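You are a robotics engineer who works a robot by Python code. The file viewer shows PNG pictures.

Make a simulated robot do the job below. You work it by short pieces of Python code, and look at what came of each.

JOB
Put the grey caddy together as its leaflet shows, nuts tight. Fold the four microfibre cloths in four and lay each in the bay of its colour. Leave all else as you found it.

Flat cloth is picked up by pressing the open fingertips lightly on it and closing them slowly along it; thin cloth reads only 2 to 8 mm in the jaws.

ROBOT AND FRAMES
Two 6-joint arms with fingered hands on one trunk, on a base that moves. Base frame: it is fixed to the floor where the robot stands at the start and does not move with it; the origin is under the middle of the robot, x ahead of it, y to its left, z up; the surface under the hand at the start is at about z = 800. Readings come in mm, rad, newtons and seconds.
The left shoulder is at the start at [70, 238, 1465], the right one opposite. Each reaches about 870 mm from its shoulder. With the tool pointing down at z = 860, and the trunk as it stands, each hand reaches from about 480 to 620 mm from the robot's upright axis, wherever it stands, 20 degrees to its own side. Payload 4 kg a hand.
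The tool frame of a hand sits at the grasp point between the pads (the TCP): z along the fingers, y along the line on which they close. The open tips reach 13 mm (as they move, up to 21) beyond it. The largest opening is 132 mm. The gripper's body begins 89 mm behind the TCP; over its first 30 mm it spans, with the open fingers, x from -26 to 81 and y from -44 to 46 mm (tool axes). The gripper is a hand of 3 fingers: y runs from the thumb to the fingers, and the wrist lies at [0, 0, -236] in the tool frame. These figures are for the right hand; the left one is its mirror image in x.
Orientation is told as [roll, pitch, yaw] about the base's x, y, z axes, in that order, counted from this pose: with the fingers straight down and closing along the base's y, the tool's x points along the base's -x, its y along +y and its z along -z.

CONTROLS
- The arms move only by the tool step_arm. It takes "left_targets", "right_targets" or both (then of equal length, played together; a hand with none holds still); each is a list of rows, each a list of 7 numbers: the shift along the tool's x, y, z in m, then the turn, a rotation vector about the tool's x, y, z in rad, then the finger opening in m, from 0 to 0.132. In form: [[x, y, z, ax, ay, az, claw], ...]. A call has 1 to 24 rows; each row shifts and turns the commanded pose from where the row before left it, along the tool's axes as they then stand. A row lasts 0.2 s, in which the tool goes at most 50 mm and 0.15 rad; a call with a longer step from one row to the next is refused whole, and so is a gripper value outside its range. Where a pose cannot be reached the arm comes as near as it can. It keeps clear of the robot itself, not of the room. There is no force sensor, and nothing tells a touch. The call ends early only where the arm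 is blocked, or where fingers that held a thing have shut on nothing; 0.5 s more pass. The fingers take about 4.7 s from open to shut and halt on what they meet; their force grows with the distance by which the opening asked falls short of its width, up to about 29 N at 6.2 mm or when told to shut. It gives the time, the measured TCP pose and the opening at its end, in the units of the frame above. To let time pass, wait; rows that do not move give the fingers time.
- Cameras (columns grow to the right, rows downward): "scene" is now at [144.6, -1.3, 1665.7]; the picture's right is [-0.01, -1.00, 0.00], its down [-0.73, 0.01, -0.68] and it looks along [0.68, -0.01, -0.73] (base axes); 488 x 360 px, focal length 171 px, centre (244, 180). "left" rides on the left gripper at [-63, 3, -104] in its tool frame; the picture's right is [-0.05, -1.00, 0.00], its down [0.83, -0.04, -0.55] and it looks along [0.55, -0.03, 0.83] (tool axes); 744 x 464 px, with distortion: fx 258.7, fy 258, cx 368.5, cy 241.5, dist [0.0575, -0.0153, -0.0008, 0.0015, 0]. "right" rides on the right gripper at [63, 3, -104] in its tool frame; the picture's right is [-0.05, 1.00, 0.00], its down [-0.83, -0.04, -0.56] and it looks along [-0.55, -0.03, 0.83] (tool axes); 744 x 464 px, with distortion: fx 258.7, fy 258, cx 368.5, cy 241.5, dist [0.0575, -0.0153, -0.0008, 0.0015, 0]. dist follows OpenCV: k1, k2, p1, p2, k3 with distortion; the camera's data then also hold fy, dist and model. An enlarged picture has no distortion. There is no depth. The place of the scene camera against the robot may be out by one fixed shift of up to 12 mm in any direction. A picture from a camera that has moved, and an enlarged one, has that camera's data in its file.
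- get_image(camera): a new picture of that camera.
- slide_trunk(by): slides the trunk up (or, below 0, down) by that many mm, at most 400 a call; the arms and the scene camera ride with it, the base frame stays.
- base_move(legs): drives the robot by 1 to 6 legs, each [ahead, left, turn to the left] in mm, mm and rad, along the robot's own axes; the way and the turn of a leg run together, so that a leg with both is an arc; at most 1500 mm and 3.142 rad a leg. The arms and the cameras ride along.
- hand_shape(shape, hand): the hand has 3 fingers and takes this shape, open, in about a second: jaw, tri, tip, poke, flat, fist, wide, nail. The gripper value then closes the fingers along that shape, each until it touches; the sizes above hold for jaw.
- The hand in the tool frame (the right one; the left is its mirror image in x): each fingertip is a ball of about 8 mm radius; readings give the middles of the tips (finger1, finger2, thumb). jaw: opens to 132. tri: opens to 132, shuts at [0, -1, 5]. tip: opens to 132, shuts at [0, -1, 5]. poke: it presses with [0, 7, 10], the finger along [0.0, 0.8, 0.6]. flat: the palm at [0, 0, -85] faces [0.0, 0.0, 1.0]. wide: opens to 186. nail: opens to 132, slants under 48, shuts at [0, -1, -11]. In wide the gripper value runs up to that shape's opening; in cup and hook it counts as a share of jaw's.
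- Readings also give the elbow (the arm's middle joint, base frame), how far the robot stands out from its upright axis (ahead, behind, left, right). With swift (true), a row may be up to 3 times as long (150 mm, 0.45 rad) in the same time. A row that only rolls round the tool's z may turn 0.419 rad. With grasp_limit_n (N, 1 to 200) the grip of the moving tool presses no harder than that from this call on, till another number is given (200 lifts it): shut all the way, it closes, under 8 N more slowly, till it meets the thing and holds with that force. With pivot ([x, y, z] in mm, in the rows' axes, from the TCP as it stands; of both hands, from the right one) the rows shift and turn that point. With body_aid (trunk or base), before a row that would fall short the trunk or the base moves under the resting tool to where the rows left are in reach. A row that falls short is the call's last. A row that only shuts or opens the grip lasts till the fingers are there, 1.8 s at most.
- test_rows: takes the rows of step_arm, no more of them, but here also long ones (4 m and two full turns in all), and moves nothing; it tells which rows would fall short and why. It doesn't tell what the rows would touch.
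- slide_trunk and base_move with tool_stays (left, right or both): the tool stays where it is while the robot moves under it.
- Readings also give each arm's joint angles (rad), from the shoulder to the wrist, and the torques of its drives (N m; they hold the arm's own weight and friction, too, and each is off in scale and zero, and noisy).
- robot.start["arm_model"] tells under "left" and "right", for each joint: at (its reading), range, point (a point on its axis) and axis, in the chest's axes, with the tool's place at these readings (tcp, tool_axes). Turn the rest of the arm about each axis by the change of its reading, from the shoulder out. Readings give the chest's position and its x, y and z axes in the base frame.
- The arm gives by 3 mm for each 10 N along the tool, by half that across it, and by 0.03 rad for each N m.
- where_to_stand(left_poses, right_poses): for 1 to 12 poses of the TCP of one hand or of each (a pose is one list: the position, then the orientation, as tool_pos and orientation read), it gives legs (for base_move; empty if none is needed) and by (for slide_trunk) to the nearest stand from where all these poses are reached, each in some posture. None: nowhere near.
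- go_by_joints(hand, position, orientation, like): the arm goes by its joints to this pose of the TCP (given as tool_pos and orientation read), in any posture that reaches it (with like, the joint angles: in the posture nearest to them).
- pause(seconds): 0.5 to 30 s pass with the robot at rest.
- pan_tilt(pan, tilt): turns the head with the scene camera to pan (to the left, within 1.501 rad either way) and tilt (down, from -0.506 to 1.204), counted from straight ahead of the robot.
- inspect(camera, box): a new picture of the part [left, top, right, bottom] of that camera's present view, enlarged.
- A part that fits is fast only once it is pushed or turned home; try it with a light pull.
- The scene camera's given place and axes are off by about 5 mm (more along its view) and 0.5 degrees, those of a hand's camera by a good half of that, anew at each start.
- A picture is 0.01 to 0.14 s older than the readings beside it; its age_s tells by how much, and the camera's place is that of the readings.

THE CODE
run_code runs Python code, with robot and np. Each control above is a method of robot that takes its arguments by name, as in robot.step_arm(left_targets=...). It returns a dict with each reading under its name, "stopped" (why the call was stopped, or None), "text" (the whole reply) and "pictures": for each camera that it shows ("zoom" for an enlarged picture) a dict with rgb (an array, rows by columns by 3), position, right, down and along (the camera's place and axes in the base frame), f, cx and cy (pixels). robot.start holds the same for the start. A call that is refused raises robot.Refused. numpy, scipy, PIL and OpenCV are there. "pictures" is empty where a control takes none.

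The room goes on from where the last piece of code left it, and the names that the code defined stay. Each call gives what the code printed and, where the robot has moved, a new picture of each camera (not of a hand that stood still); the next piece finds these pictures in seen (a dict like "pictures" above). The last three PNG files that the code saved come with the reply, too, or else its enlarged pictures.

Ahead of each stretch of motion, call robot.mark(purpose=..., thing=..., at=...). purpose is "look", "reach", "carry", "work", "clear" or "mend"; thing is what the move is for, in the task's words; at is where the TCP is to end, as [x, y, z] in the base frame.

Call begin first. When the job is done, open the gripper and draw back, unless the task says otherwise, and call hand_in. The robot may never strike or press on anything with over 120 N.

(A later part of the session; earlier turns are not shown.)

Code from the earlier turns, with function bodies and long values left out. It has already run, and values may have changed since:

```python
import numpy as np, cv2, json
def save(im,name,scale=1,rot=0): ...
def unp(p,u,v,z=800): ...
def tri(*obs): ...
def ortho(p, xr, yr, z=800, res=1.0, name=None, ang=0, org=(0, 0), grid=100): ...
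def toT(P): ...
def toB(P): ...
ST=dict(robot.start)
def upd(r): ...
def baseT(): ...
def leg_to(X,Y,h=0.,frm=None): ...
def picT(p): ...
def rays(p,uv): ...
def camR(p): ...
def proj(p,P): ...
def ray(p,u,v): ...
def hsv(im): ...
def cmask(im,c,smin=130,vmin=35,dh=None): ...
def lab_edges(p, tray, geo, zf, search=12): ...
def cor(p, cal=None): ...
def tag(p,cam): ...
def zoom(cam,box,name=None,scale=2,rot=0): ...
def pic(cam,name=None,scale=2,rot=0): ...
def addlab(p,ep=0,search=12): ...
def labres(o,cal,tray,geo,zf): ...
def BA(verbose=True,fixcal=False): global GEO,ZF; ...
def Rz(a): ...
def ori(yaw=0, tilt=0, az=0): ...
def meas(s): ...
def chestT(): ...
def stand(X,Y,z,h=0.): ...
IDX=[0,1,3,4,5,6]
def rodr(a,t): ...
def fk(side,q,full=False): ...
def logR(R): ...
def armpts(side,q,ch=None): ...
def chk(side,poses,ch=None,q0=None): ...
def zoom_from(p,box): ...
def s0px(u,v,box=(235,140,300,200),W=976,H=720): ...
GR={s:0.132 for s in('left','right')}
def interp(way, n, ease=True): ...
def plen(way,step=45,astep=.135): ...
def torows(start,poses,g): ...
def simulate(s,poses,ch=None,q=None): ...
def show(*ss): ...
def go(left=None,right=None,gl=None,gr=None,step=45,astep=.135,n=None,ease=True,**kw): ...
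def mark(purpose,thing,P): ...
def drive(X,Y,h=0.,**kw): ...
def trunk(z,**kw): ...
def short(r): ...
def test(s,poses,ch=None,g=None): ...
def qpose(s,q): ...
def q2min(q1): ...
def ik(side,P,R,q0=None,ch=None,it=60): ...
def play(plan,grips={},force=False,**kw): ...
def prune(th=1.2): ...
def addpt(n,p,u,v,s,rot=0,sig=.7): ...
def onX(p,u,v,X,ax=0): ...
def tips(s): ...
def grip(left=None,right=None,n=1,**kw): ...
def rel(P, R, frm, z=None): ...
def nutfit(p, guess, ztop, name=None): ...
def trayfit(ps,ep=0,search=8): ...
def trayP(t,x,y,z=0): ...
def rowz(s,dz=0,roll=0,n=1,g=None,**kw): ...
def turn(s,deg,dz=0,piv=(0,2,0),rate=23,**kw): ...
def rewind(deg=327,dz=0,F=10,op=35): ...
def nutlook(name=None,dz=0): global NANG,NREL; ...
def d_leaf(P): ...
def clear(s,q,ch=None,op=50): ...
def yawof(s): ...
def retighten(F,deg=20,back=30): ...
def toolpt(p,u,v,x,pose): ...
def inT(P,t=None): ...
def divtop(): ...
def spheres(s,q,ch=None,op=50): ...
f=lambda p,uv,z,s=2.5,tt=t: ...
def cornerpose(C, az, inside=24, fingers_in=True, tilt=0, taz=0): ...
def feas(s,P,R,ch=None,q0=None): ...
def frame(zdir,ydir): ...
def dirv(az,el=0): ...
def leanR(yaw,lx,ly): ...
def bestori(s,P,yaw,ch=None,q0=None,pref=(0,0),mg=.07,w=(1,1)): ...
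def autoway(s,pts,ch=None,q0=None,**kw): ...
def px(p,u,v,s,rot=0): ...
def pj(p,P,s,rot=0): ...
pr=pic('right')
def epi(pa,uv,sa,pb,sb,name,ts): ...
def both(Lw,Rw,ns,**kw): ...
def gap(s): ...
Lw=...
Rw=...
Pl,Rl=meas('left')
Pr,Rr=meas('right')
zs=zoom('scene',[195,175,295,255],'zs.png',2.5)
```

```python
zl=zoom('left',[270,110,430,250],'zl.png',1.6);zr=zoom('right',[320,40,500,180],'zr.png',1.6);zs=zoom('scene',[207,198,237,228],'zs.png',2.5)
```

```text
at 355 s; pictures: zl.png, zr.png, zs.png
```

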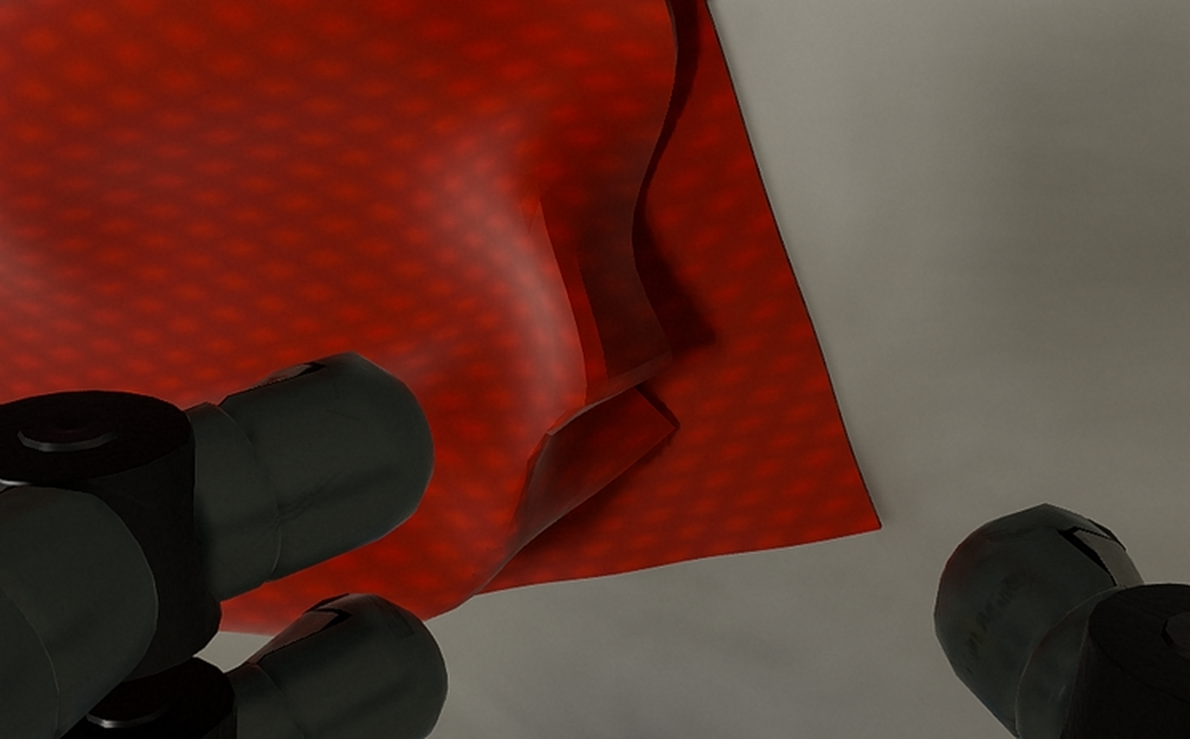

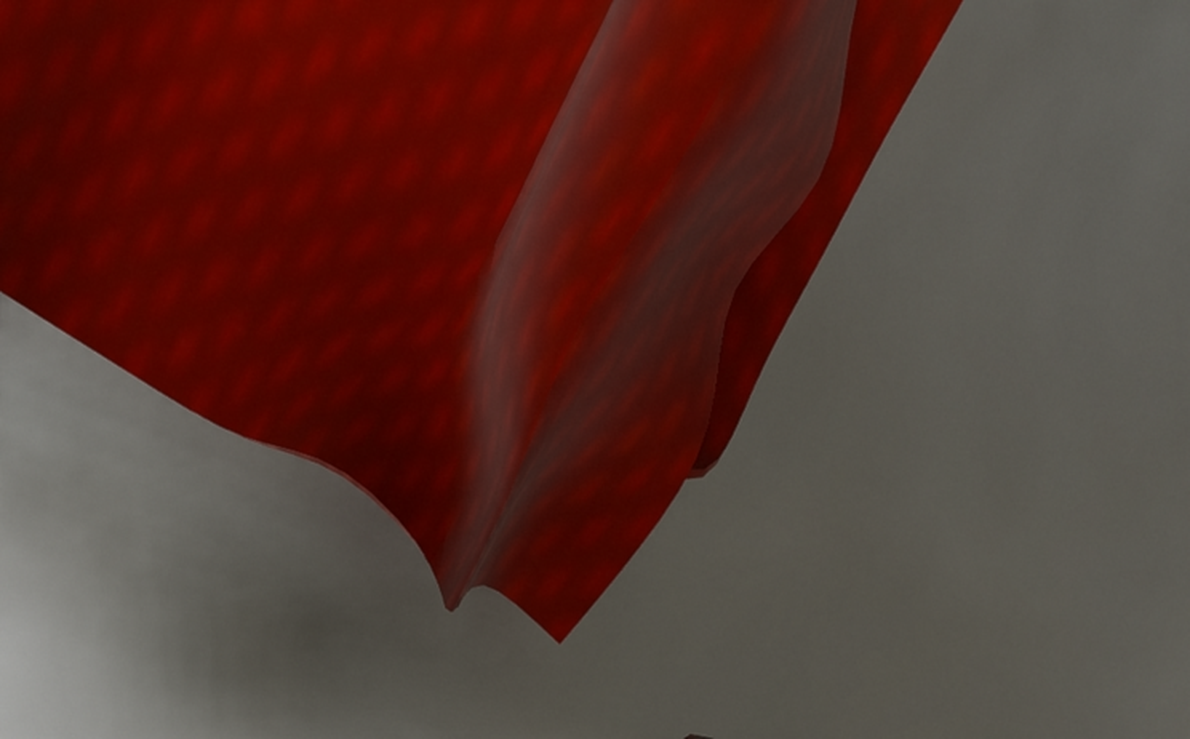

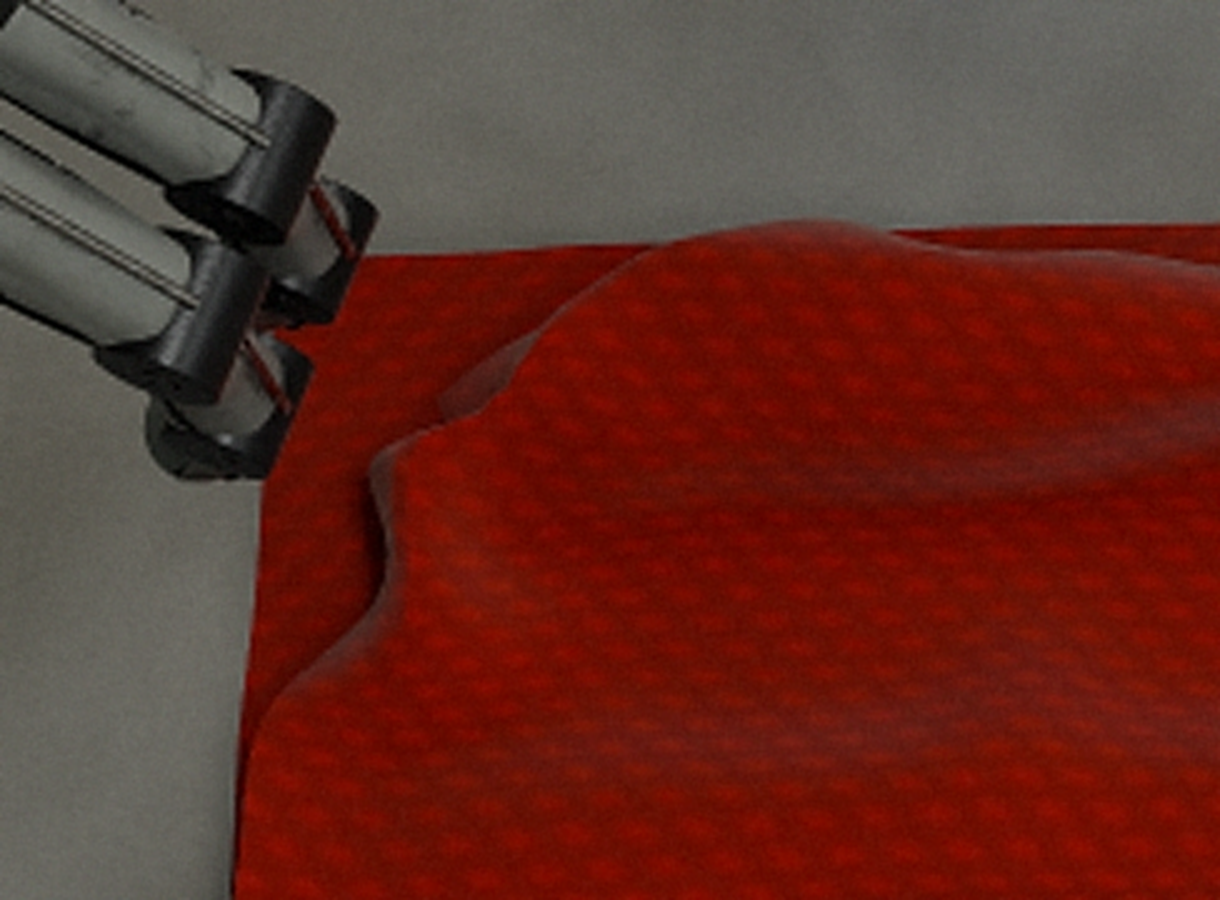

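```python
b=baseT();print(b,ST['chest position'])
for h in (0,6,10,14):
    ch=stand(b[0]+3,b[1],1340,np.radians(h));m,q=feas('right',(218,-317,815),ori(0),ch);print(h,round(m,2),np.round(q[IDX],2))
path=[((425,-1284,1140),(20,0)),((425,-1284,1060),(15,0)),((340,-1284,970),(5,0)),((262,-1284,905),(0,0)),((340,-1284,900),(5,0)),((395,-1284,835),(10,0))]
for X,Y,h in ((-140,-1130,12),(-170,-1150,12),(-110,-1130,12),(-140,-1180,15),(-170,-1190,15)):
    ch=stand(X,Y,1340,np.radians(h));out=[]
    for P,l in path:
        m,q=feas('right',P,leanR(90,*l),ch,[.5,0,0,1.2,0,-1.6,-2.5]);out.append((round(m,2),round(q[6],2)))
    print(X,Y,h,out)
```

```text
[-342.2 -226.8    0. ] [-7.6, -101.4, 1340.8]
0 -0.36 [ 0.5 -0.2  1.  -0.2 -1.5 -1.4]
6 0.01 [ 0.5 -0.2  1.1 -0.2 -1.6 -1.4]
10 0.07 [ 0.4 -0.1  1.2 -0.1 -1.6 -1.4]
14 0.14 [ 0.3 -0.   1.3 -0.  -1.7 -1.3]
-140 -1130 12 [(-1.42, np.float64(-2.97)), (-0.72, np.float64(-2.94)), (-0.64, np.float64(-2.92)), (-0.22, np.float64(-2.94)), (0.07, np.float64(-2.93)), (0.07, np.float64(-2.93))]
-170 -1150 12 [(-1.06, np.float64(-3.0)), (-0.47, np.float64(-2.97)), (-0.49, np.float64(-2.95)), (-0.18, np.float64(-2.97)), (0.06, np.float64(-2.94)), (0.07, np.float64(-2.94))]
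-110 -1130 12 [(-1.76, np.float64(-3.0)), (-0.94, np.float64(-2.94)), (-0.74, np.float64(-2.94)), (-0.19, np.float64(-2.98)), (0.05, np.float64(-2.93)), (0.07, np.float64(-2.93))]
-140 -1180 15 [(-1.41, np.float64(-3.0)), (-0.74, np.float64(-2.95)), (-0.62, np.float64(-2.95)), (-0.14, np.float64(-2.99)), (0.07, np.float64(-2.92)), (0.11, np.float64(-2.89))]
-170 -1190 15 [(-1.08, np.float64(-3.0)), (-0.5, np.float64(-2.94)), (-0.49, np.float64(-2.93)), (-0.13, np.float64(-2.97)), (0.09, np.float64(-2.91)), (0.12, np.float64(-2.88))]
at 355 s; pictures: none, as the robot has not moved
```

```python
def bpose(P,R):
    b=baseT();M=Rz(b[2]);return M@np.array(P,float)+[b[0],b[1],0],M@R
mark('reach','red cloth',(217,-317,815))
b=baseT();drive(b[0],b[1],np.radians(10))
G=np.array([217,-317,814.5]);RG=ori(0)
PK=((330,235,1010),leanR(-180,40,0))
pk=bpose(*PK);print(feas('left',*pk,None,ST['left_joint angles']))
r=go(right=[(G+[0,0,55],RG),(G+[0,0,28],RG)],left=[pk],gr=38,n=9)
show();print(tips('right').round(1))
pr=pic('right');_=ortho(pr,(130,310),(-400,-220),806,.25,'o.png',grid=20)
```

```text
base [-337.954, -231.984, 0.174]
(-1.4958068723825193, array([-0.8, -0.1,  0. ,  2.5, -0. , -1.3, -1.7]))
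Traceback (most recent call last):
  File "code153", line 8, in <module>
    r=go(right=[(G+[0,0,55],RG),(G+[0,0,28],RG)],left=[pk],gr=38,n=9)
  File "code17", line 48, in go
    return play({s:interp(w,N,ease) for s,w in ways.items()},dict(left=gl,right=gr),**kw)
  File "code20", line 27, in play
    if t: raise Exception(f'{s} path out of reach ({w:.0f}): {t}')
          ^^^^^^^^^^^^^^^^^^^^^^^^^^^^^^^^^^^^^^^^^^^^^^^^^^^^^^^^
Exception: left path out of reach (150): row 7, 8, 9 (row 7: joint 3 at its end (1 is at the shoulder); short by 25.0 mm and 0.07 rad; the last pose is in reach with the trunk moved by 100.0 mm; with body_aid the robot looks for a place from which the rows are in reach)
at 356 s; pictures: scene, right, left
```

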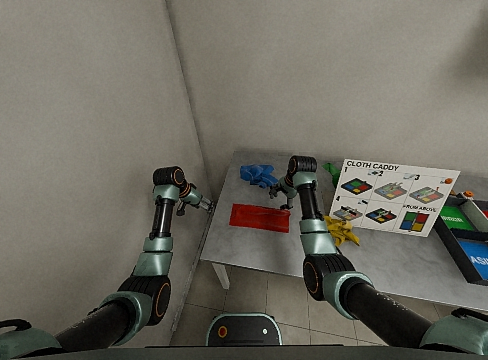

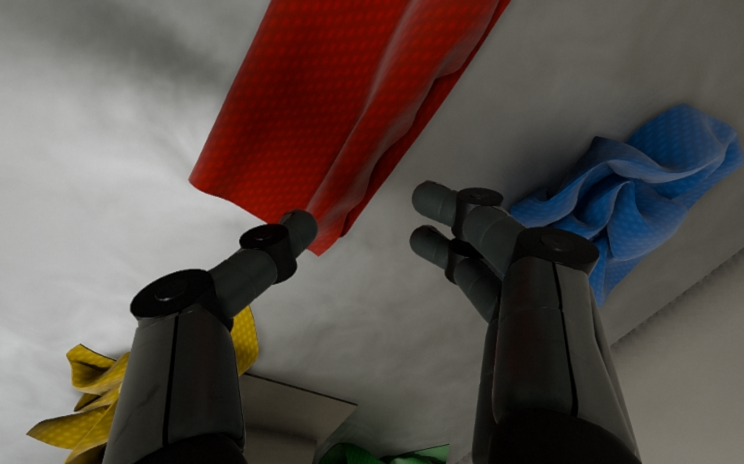

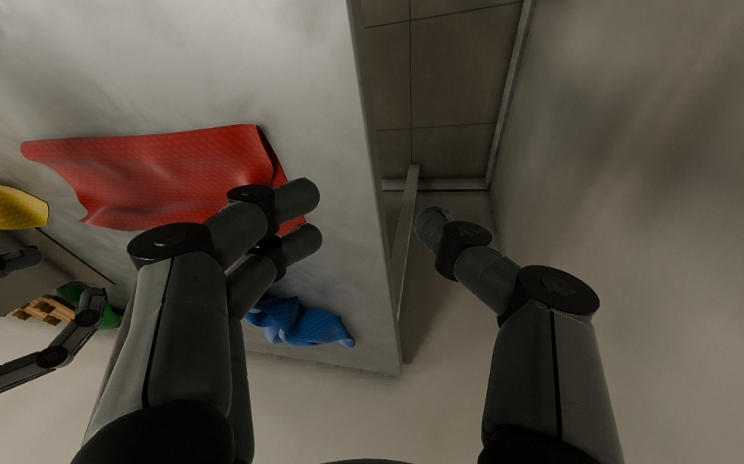

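```python
PK=((385,250,925),leanR(-170,12,0))
pk=bpose(*PK);print(feas('left',*pk,None,ST['left_joint angles']))
r=go(right=[(G+[0,0,55],RG),(G+[0,0,28],RG)],left=[pk],gr=38,n=8)
show();print(tips('right').round(1))
pr=pic('right');_=ortho(pr,(130,310),(-400,-220),806,.25,'o.png',grid=20)
```

```text
(0.111179938503019, array([-0.2,  0.1,  0. ,  2.3,  0.1, -1.9, -1.3]))
left [ -2.5  81.5 925.3] rpy [   2.    12.  -159.9] grip 44.3 q [-0.17, 0.08, 2.28, 0.08, -1.9, -1.34]
right [ 216.7 -316.7  842.2] rpy [-0.3  0.1  0.2] grip 37.2 q [0.38, -0.14, 1.36, -0.14, -1.74, -1.37]
[[ 203.7 -289.3  835.7]
 [ 228.6 -289.6  837.2]
 [ 216.8 -344.9  838.3]]
at 358 s; pictures: scene, right, left, o.png
```

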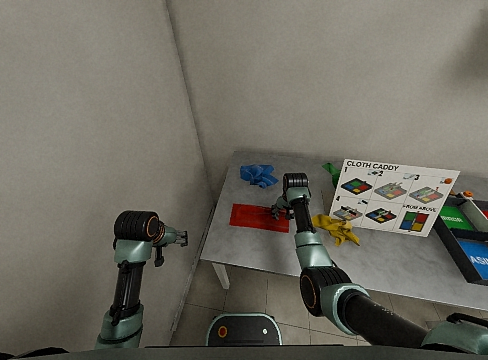

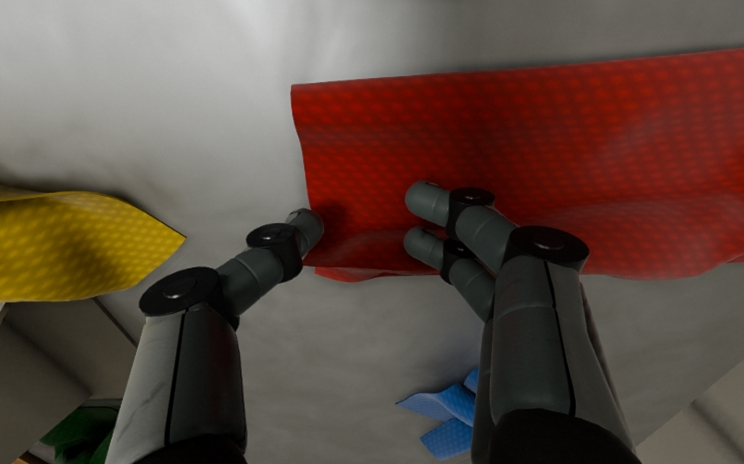

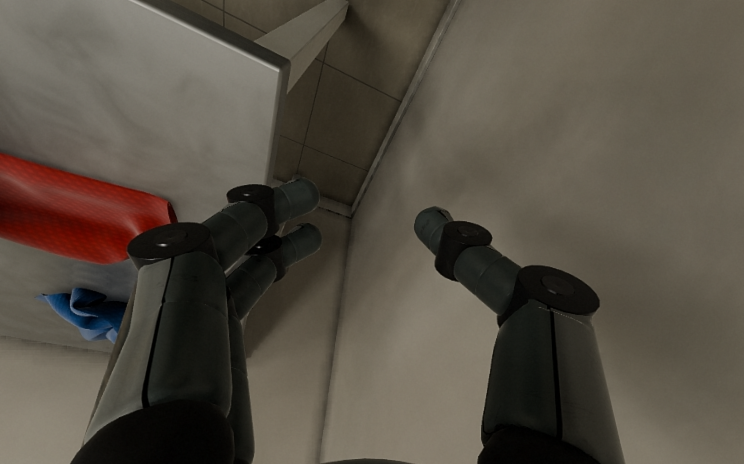

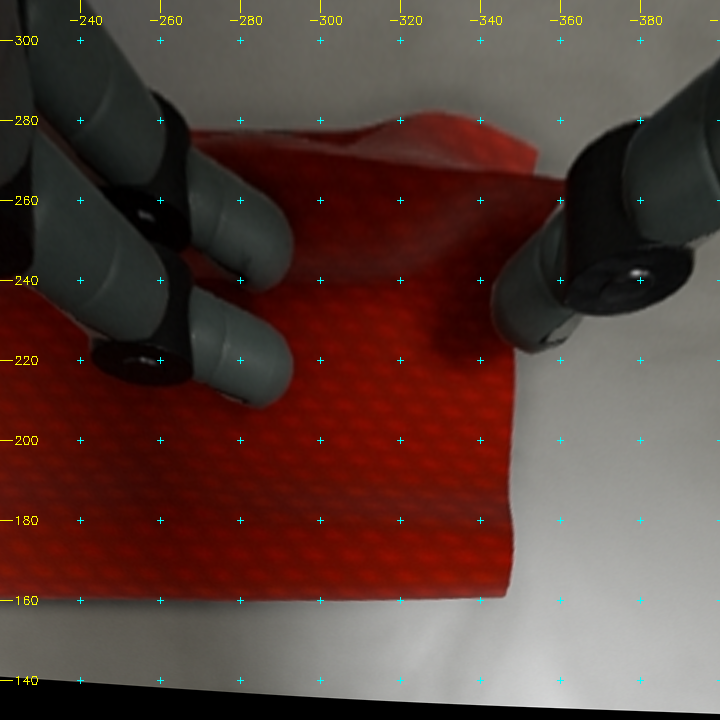

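```python
G=np.array([218,-312,814.5])
mark('reach','red cloth',G)
r=go(right=[(G,RG)],n=3);print(meas('right')[0],tips('right').round(1))
grip(right=0,grasp_limit_n=7);print(gap('right'),meas('right')[0])
if gap('right')[2]>24: grip(right=0,grasp_limit_n=7);print(gap('right'))
grip(right=0,grasp_limit_n=20);print(gap('right'),meas('right')[0])
zr=zoom('right',[200,60,540,330],'zr.png',1.6)
```

```text
[ 218.3 -312.   816.3] [[ 205.7 -284.4  809.9]
 [ 230.6 -285.   811.6]
 [ 218.3 -340.1  812.2]]
[19.8 20.  16. ] [ 218.4 -311.   817.1]
[18.5 19.  14.6] [ 218.4 -311.2  816.8]
at 363 s; pictures: scene, right, zr.png
```

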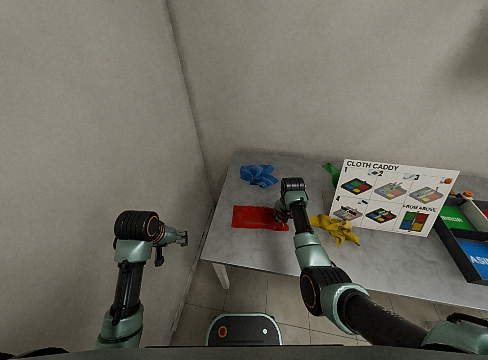

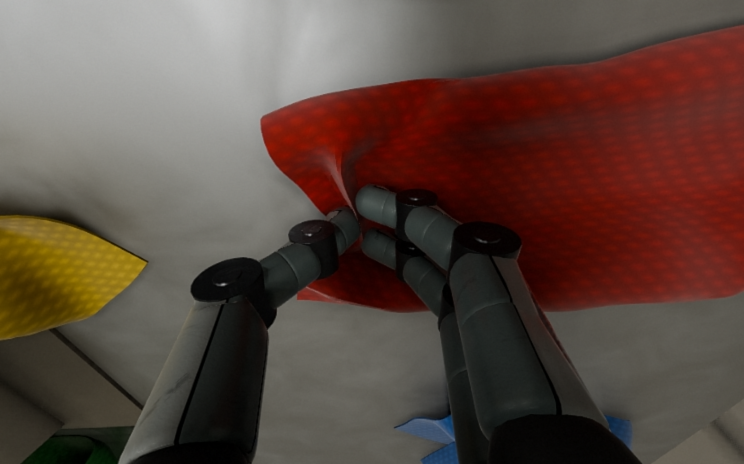

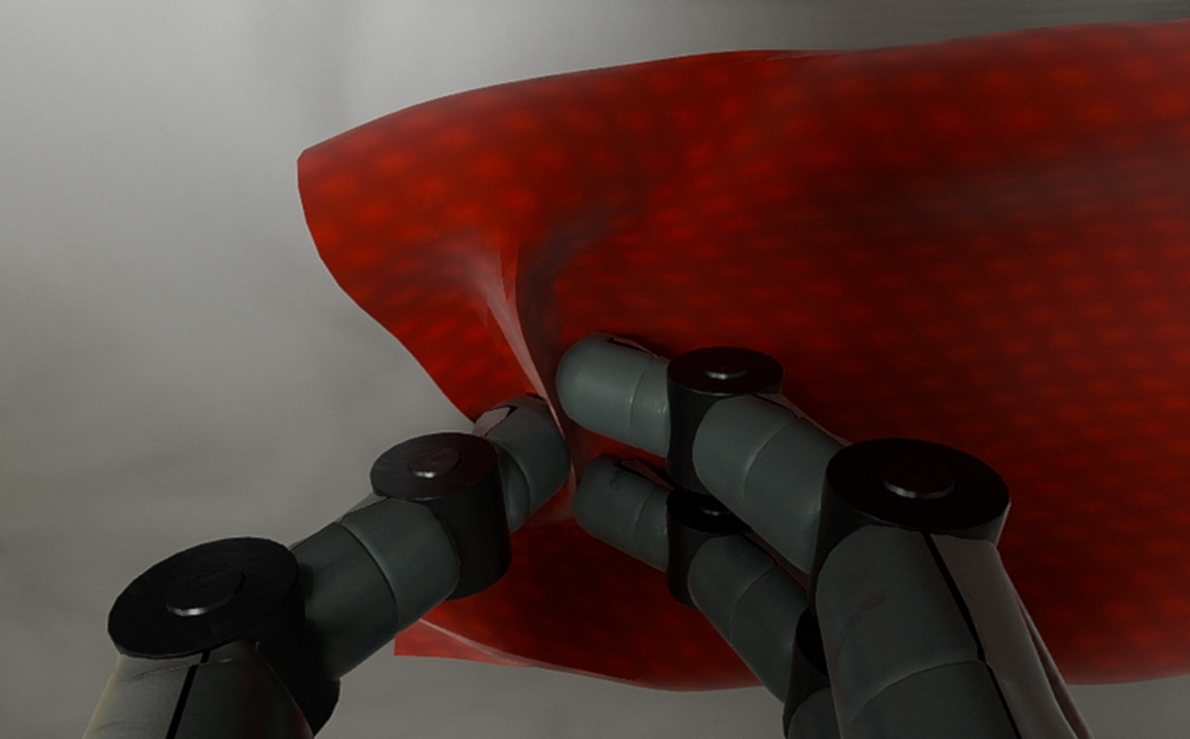

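```python
mark('carry','red cloth',(216,-300,865))
r=go(right=[((217,-309,835),RG),((216,-298,868),RG)],n=4)
show();print(gap('right'))
zs=zoom('scene',[225,190,305,245],'zs.png',2.5);zr=zoom('right',[200,60,540,330],'zr.png',1.6);zl=zoom('left',[0,120,200,300],'zl.png',1.6,rot=2)
```

```text
left [ -2.5  81.5 925.3] rpy [   2.    11.9 -159.9] grip 44.3 q [-0.17, 0.08, 2.28, 0.08, -1.9, -1.34]
right [ 215.8 -298.1  865.8] rpy [0.2 0.3 0.2] grip 0.0 q [0.4, -0.18, 1.4, -0.17, -1.8, -1.37]
[18.5 19.  14.6]
at 364 s; pictures: scene, right, zs.png, zr.png, zl.png
```

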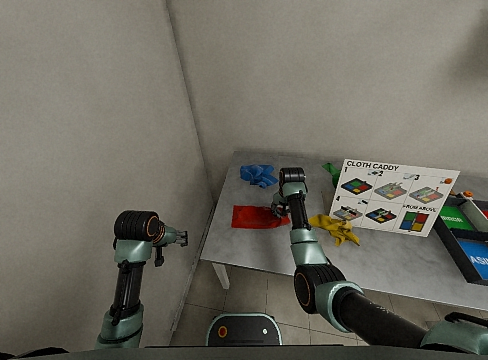

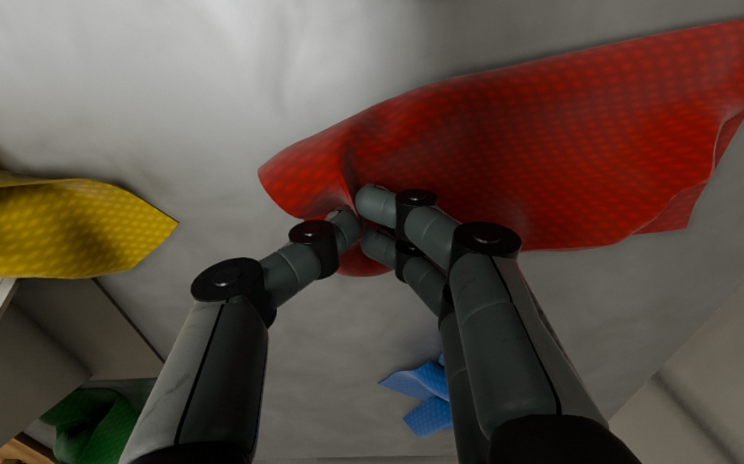

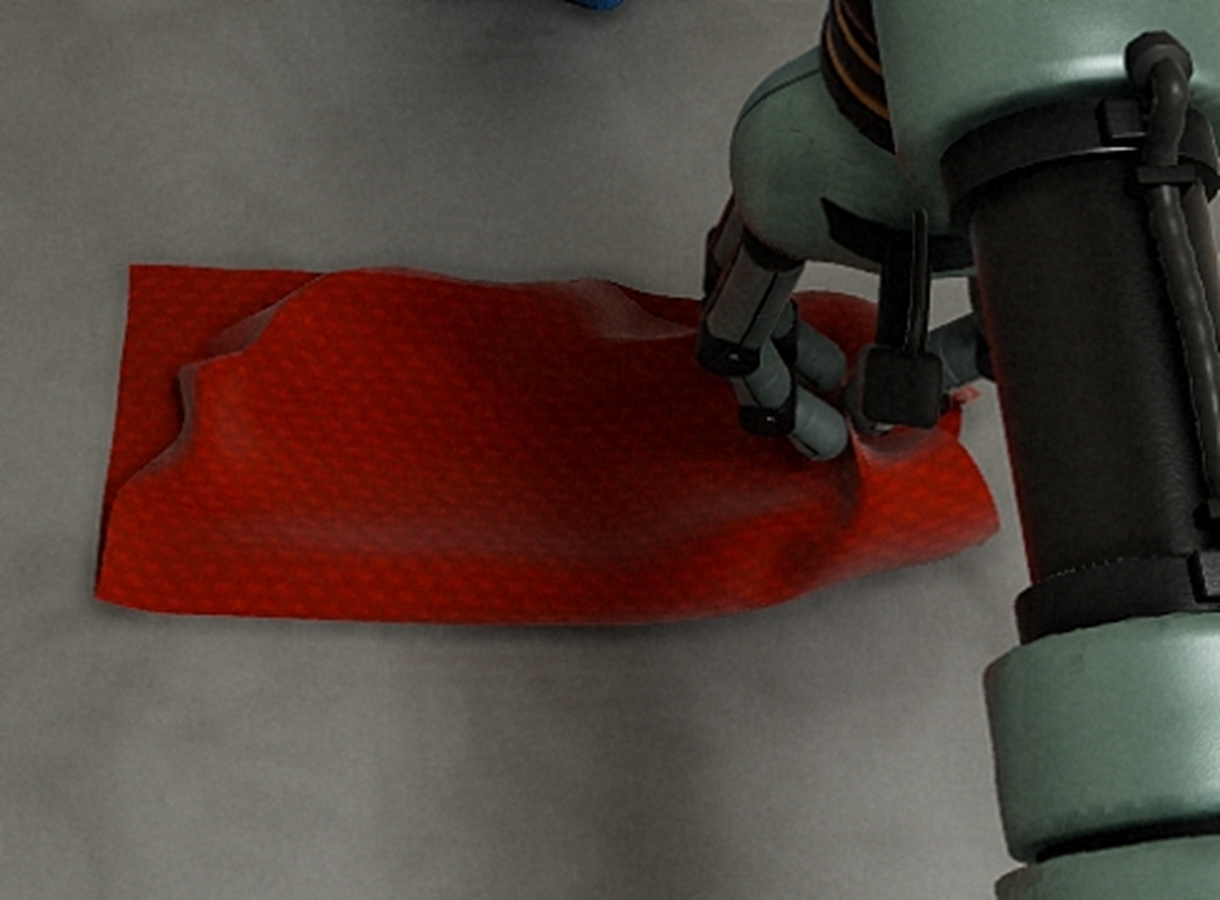

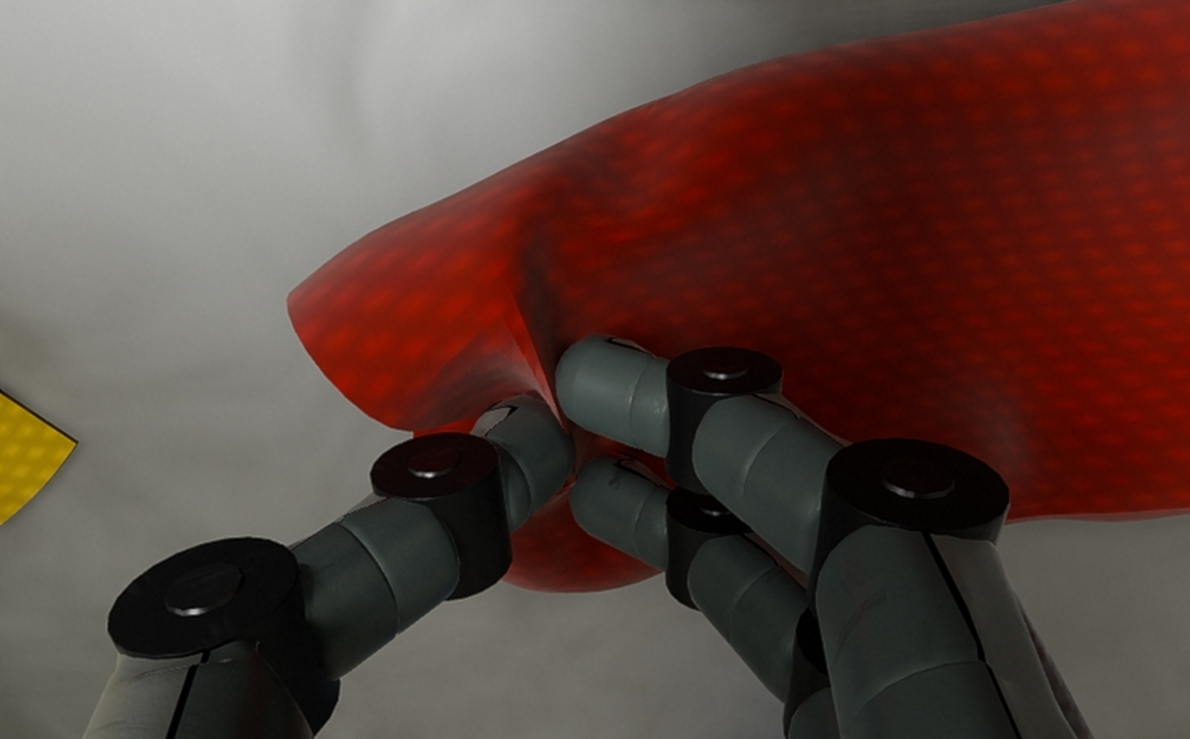

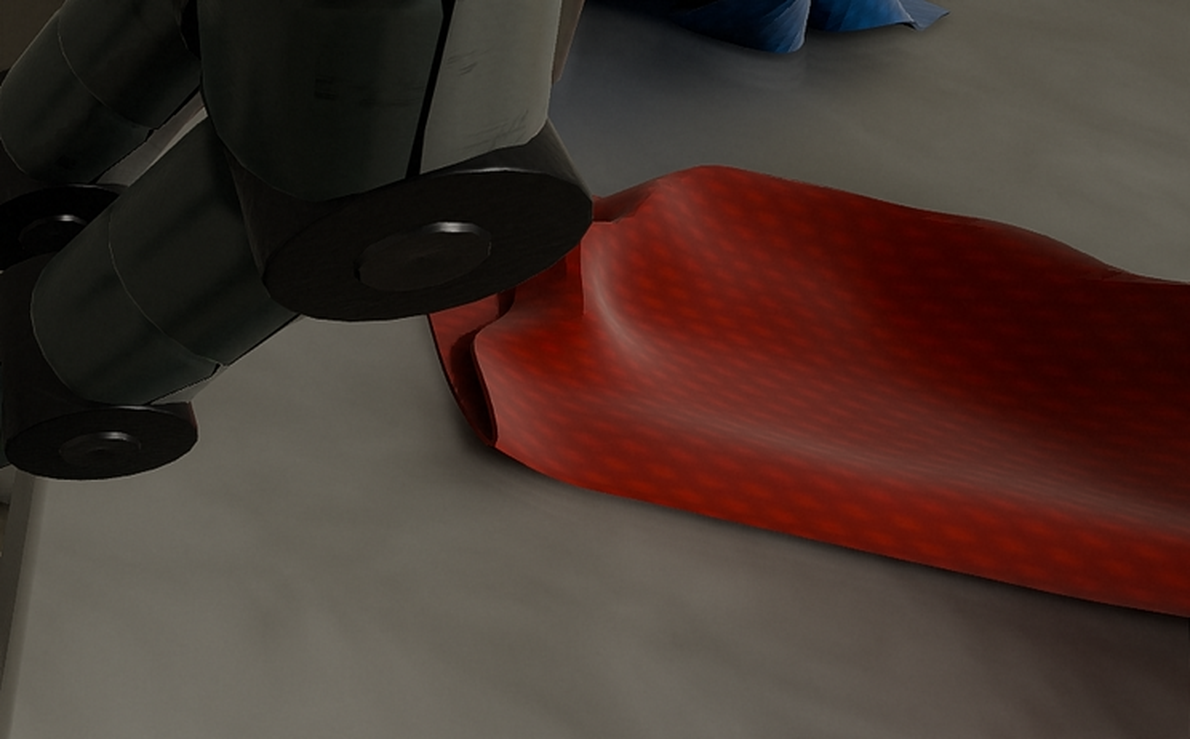

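```python
zs=zoom('scene',[268,200,298,228],'zs.png',2.5);zr=zoom('right',[250,170,410,290],'zr.png',1.6)
for z in (802,830,855): print(z,unp(*px(zr,440,330,1.6),z).round())
```

```text
802 [ 246. -343.  802.]
830 [ 231. -334.  830.]
855 [ 217. -327.  855.]
at 364 s; pictures: zs.png, zr.png
```

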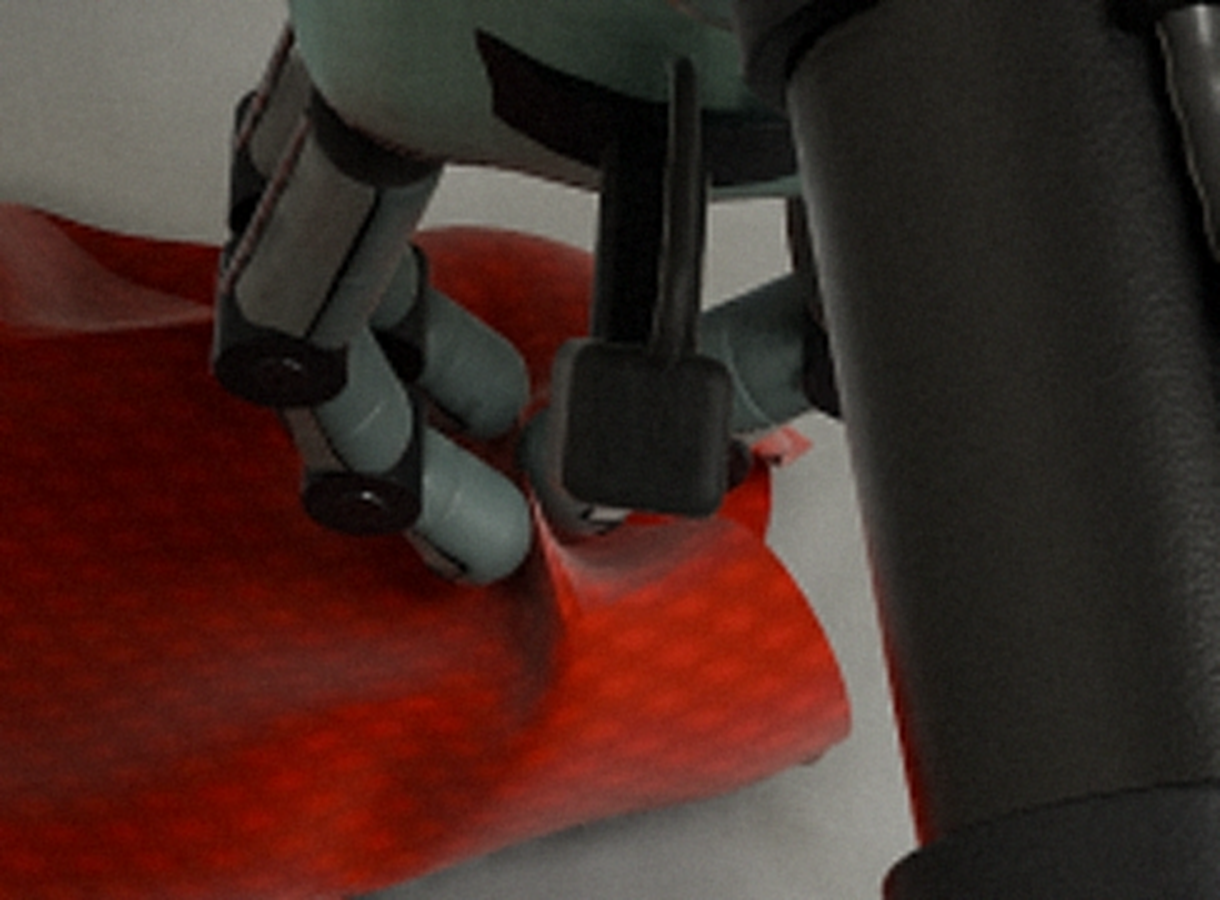

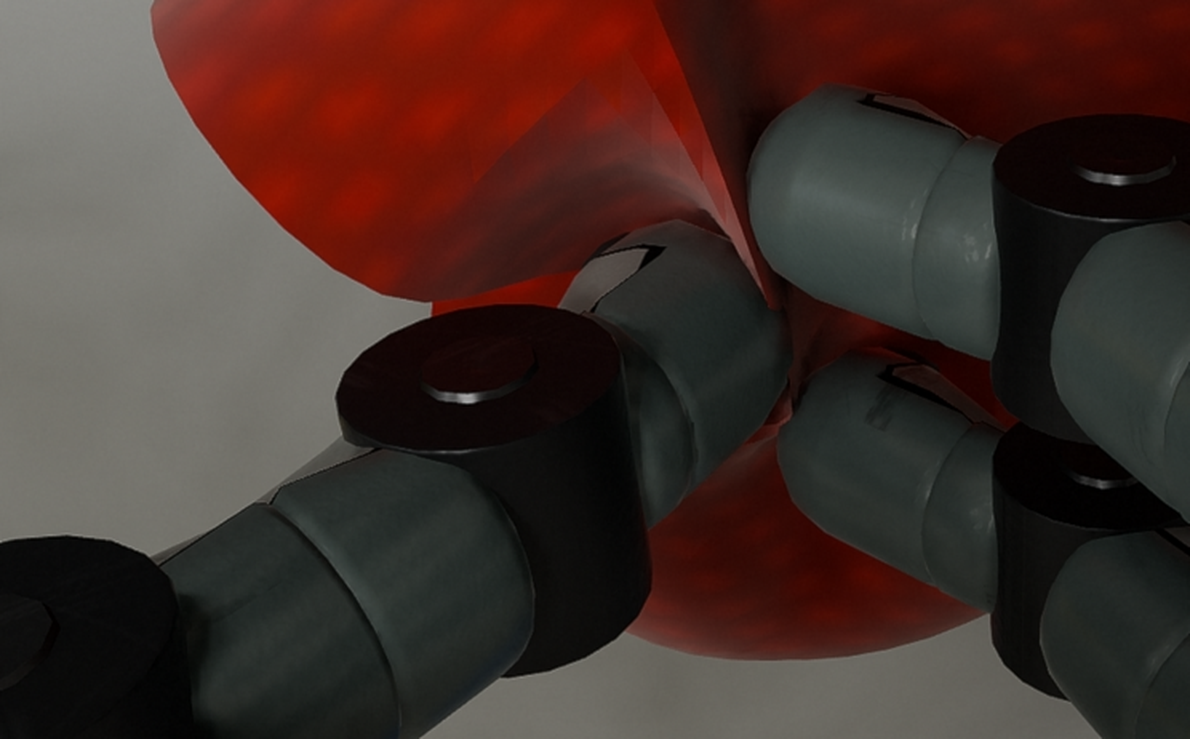

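```python
mark('mend','red cloth',(218,-312,816))
r=go(right=[((217,-309,835),RG),((218,-312,816),RG)],n=4)
print(meas('right')[0])
r=upd(robot.step_arm(right_targets=[[0,0,0,0,0,0,g/1000] for g in (14,22,30,38,42)]));GR['right']=.042
print(meas('right')[0],gap('right'))
r=go(right=[((218,-310,850),RG),((218,-300,875),RG)],gr=70,n=4)
show()
zs=zoom('scene',[225,190,305,245],'zs.png',2.5);_=ortho(zs,(110,330),(-400,-30),805,.4,'o.png',grid=50)
```

```text
[ 218.4 -312.3  817.4]
[ 218.2 -312.2  817.1] [60.4 60.  59.1]
left [ -2.5  81.5 925.3] rpy [   2.    11.9 -159.9] grip 44.3 q [-0.17, 0.08, 2.28, 0.08, -1.9, -1.34]
right [ 217.9 -299.8  875. ] rpy [ 0.1  0.3 -0.3] grip 69.3 q [0.41, -0.18, 1.41, -0.17, -1.82, -1.36]
at 369 s; pictures: scene, right, zs.png, o.png
```

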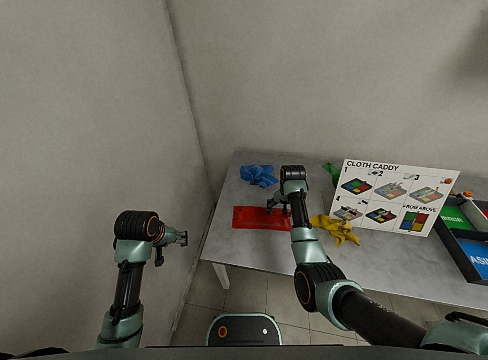

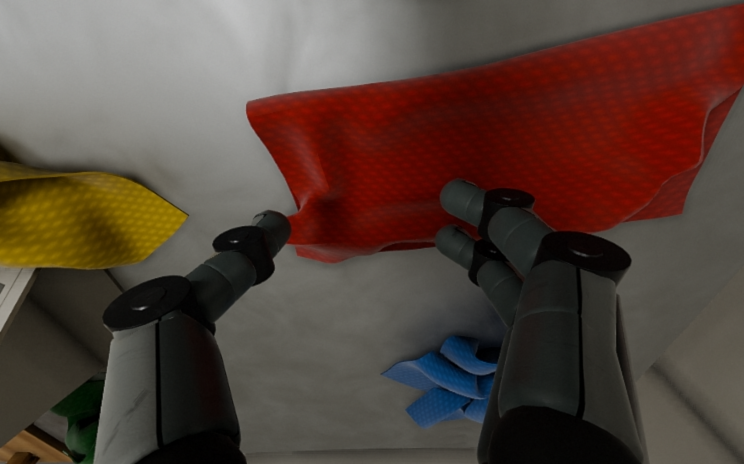

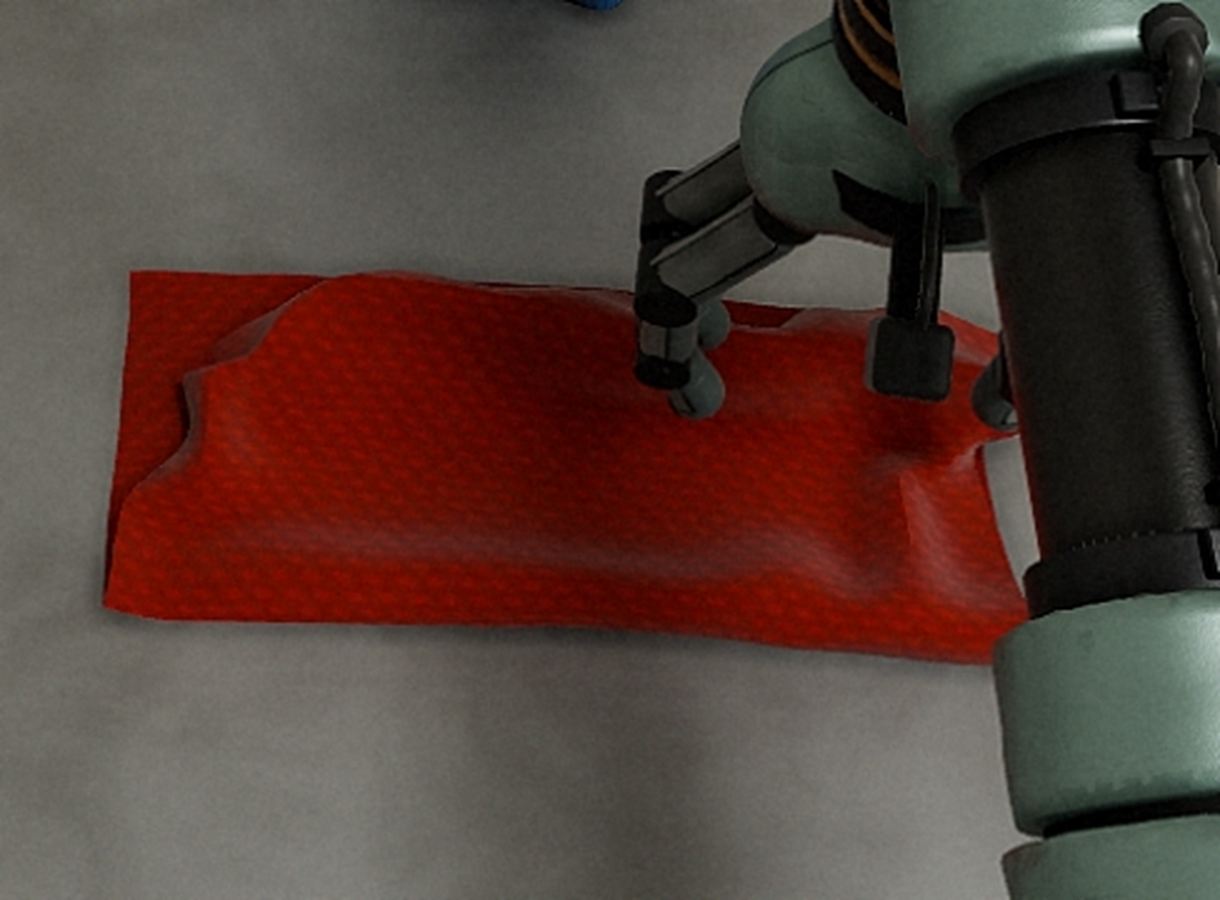

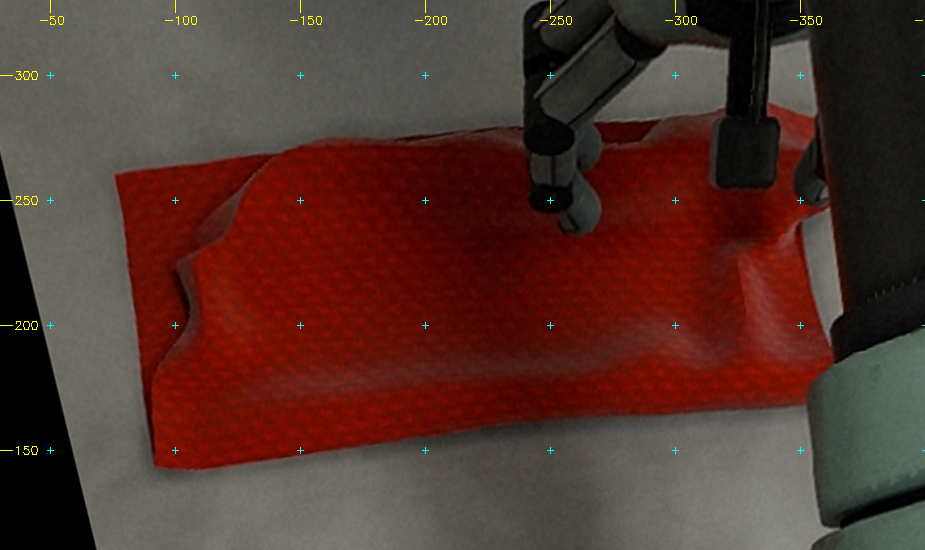

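```python
print(ST['right_fingertips'])
b=baseT();G=np.array([217,-221,814.]);RG=ori(5)
for dx,dy,h in ((0,0,18),(0,0,20),(0,0,22),(0,20,18),(0,40,16)):
    ch=stand(b[0]+3+dx,b[1]+dy,1340,np.radians(h));m,q=feas('right',G,RG,ch);m2,_=feas('right',G+[0,0,100],RG,ch);print(dx,dy,h,round(m,2),round(m2,2))
```

```text
[[12.5, 42.8, 4.8], [-12.1, 42.5, 4.4], [0.6, -43.8, 4.2]]
0 0 18 0.01 -0.01
0 0 20 0.04 0.03
0 0 22 0.08 0.04
0 20 18 0.04 0.03
0 40 16 0.05 0.03
at 369 s; pictures: none, as the robot has not moved
```

```python
mark('reach','red cloth',G)
drive(b[0],b[1],np.radians(22))
r=go(right=[(G+[0,0,32],RG)],gr=74,n=4)
show();print(tips('right').round(1))
pr=pic('right');_=ortho(pr,(110,330),(-400,-30),805,.4,'o.png',grid=50)
```

```text
base [-339.129, -229.869, 0.375]
left [-72.9 143.3 925.3] rpy [   2.    11.9 -148.2] grip 44.3 q [-0.17, 0.08, 2.28, 0.08, -1.9, -1.34]
right [ 216.4 -220.7  846.6] rpy [0. 0. 5.] grip 73.3 q [0.33, -0.11, 1.44, -0.1, -1.77, -1.27]
[[ 200.3 -178.1  841.6]
 [ 223.5 -174.3  841.7]
 [ 220.7 -266.9  842.3]]
at 372 s; pictures: scene, right, left, o.png
```

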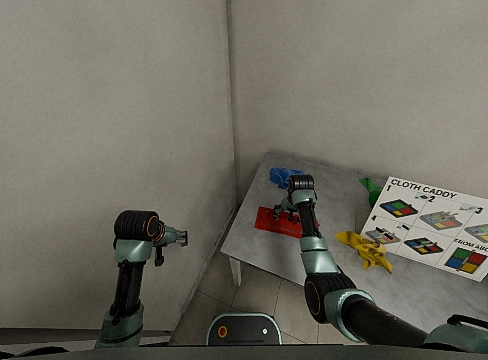

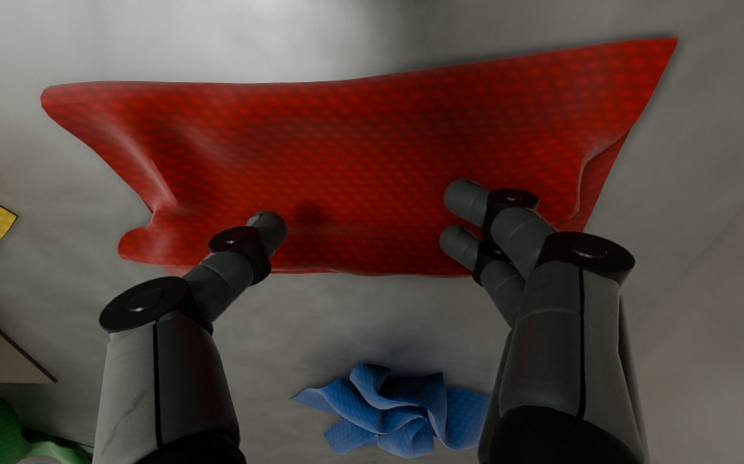

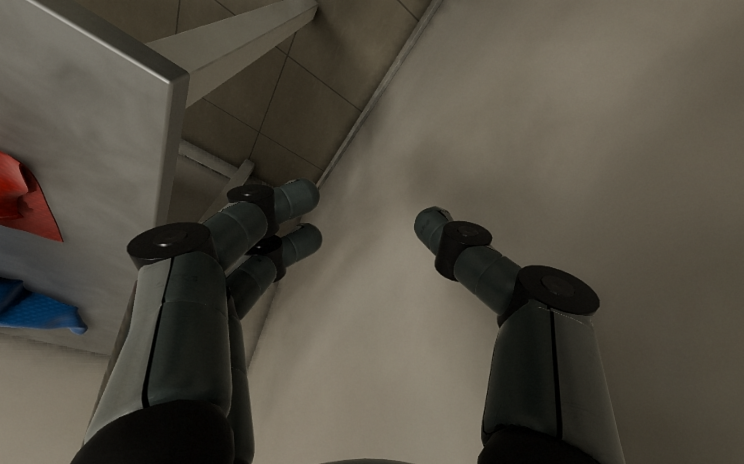

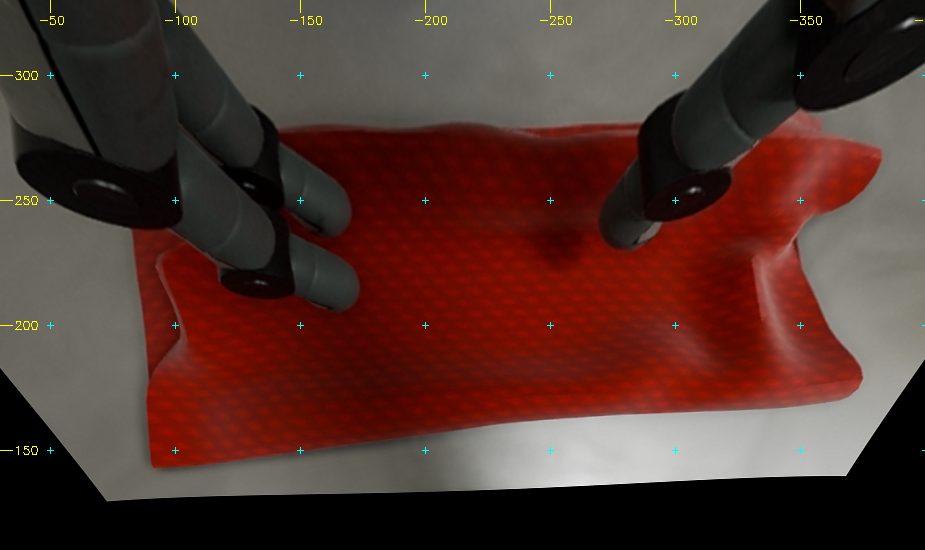

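```python
G=np.array([218,-220,814.])
mark('work','red cloth',G)
r=go(right=[(G,RG)],n=3);print(meas('right')[0],tips('right').round(1))
for k in range(4):
    grip(right=0,grasp_limit_n=7);print(gap('right'),meas('right')[0],ST['right_gripper_width'] if 'right_gripper_width' in ST else '')
    if gap('right')[2]<26: break
grip(right=0,grasp_limit_n=20);print(gap('right'),meas('right')[0])
zs=zoom('scene',[245,190,325,250],'zs.png',2.5)
```

```text
[ 218.7 -219.9  815.3] [[ 202.6 -177.4  810.5]
 [ 225.8 -173.5  810.6]
 [ 223.2 -266.1  810.8]]
[22.5 24.4 20.5] [ 218.7 -219.   816.1] 
[19.9 20.4 16.2] [ 218.6 -219.9  815.4]
at 377 s; pictures: scene, right, zs.png
```

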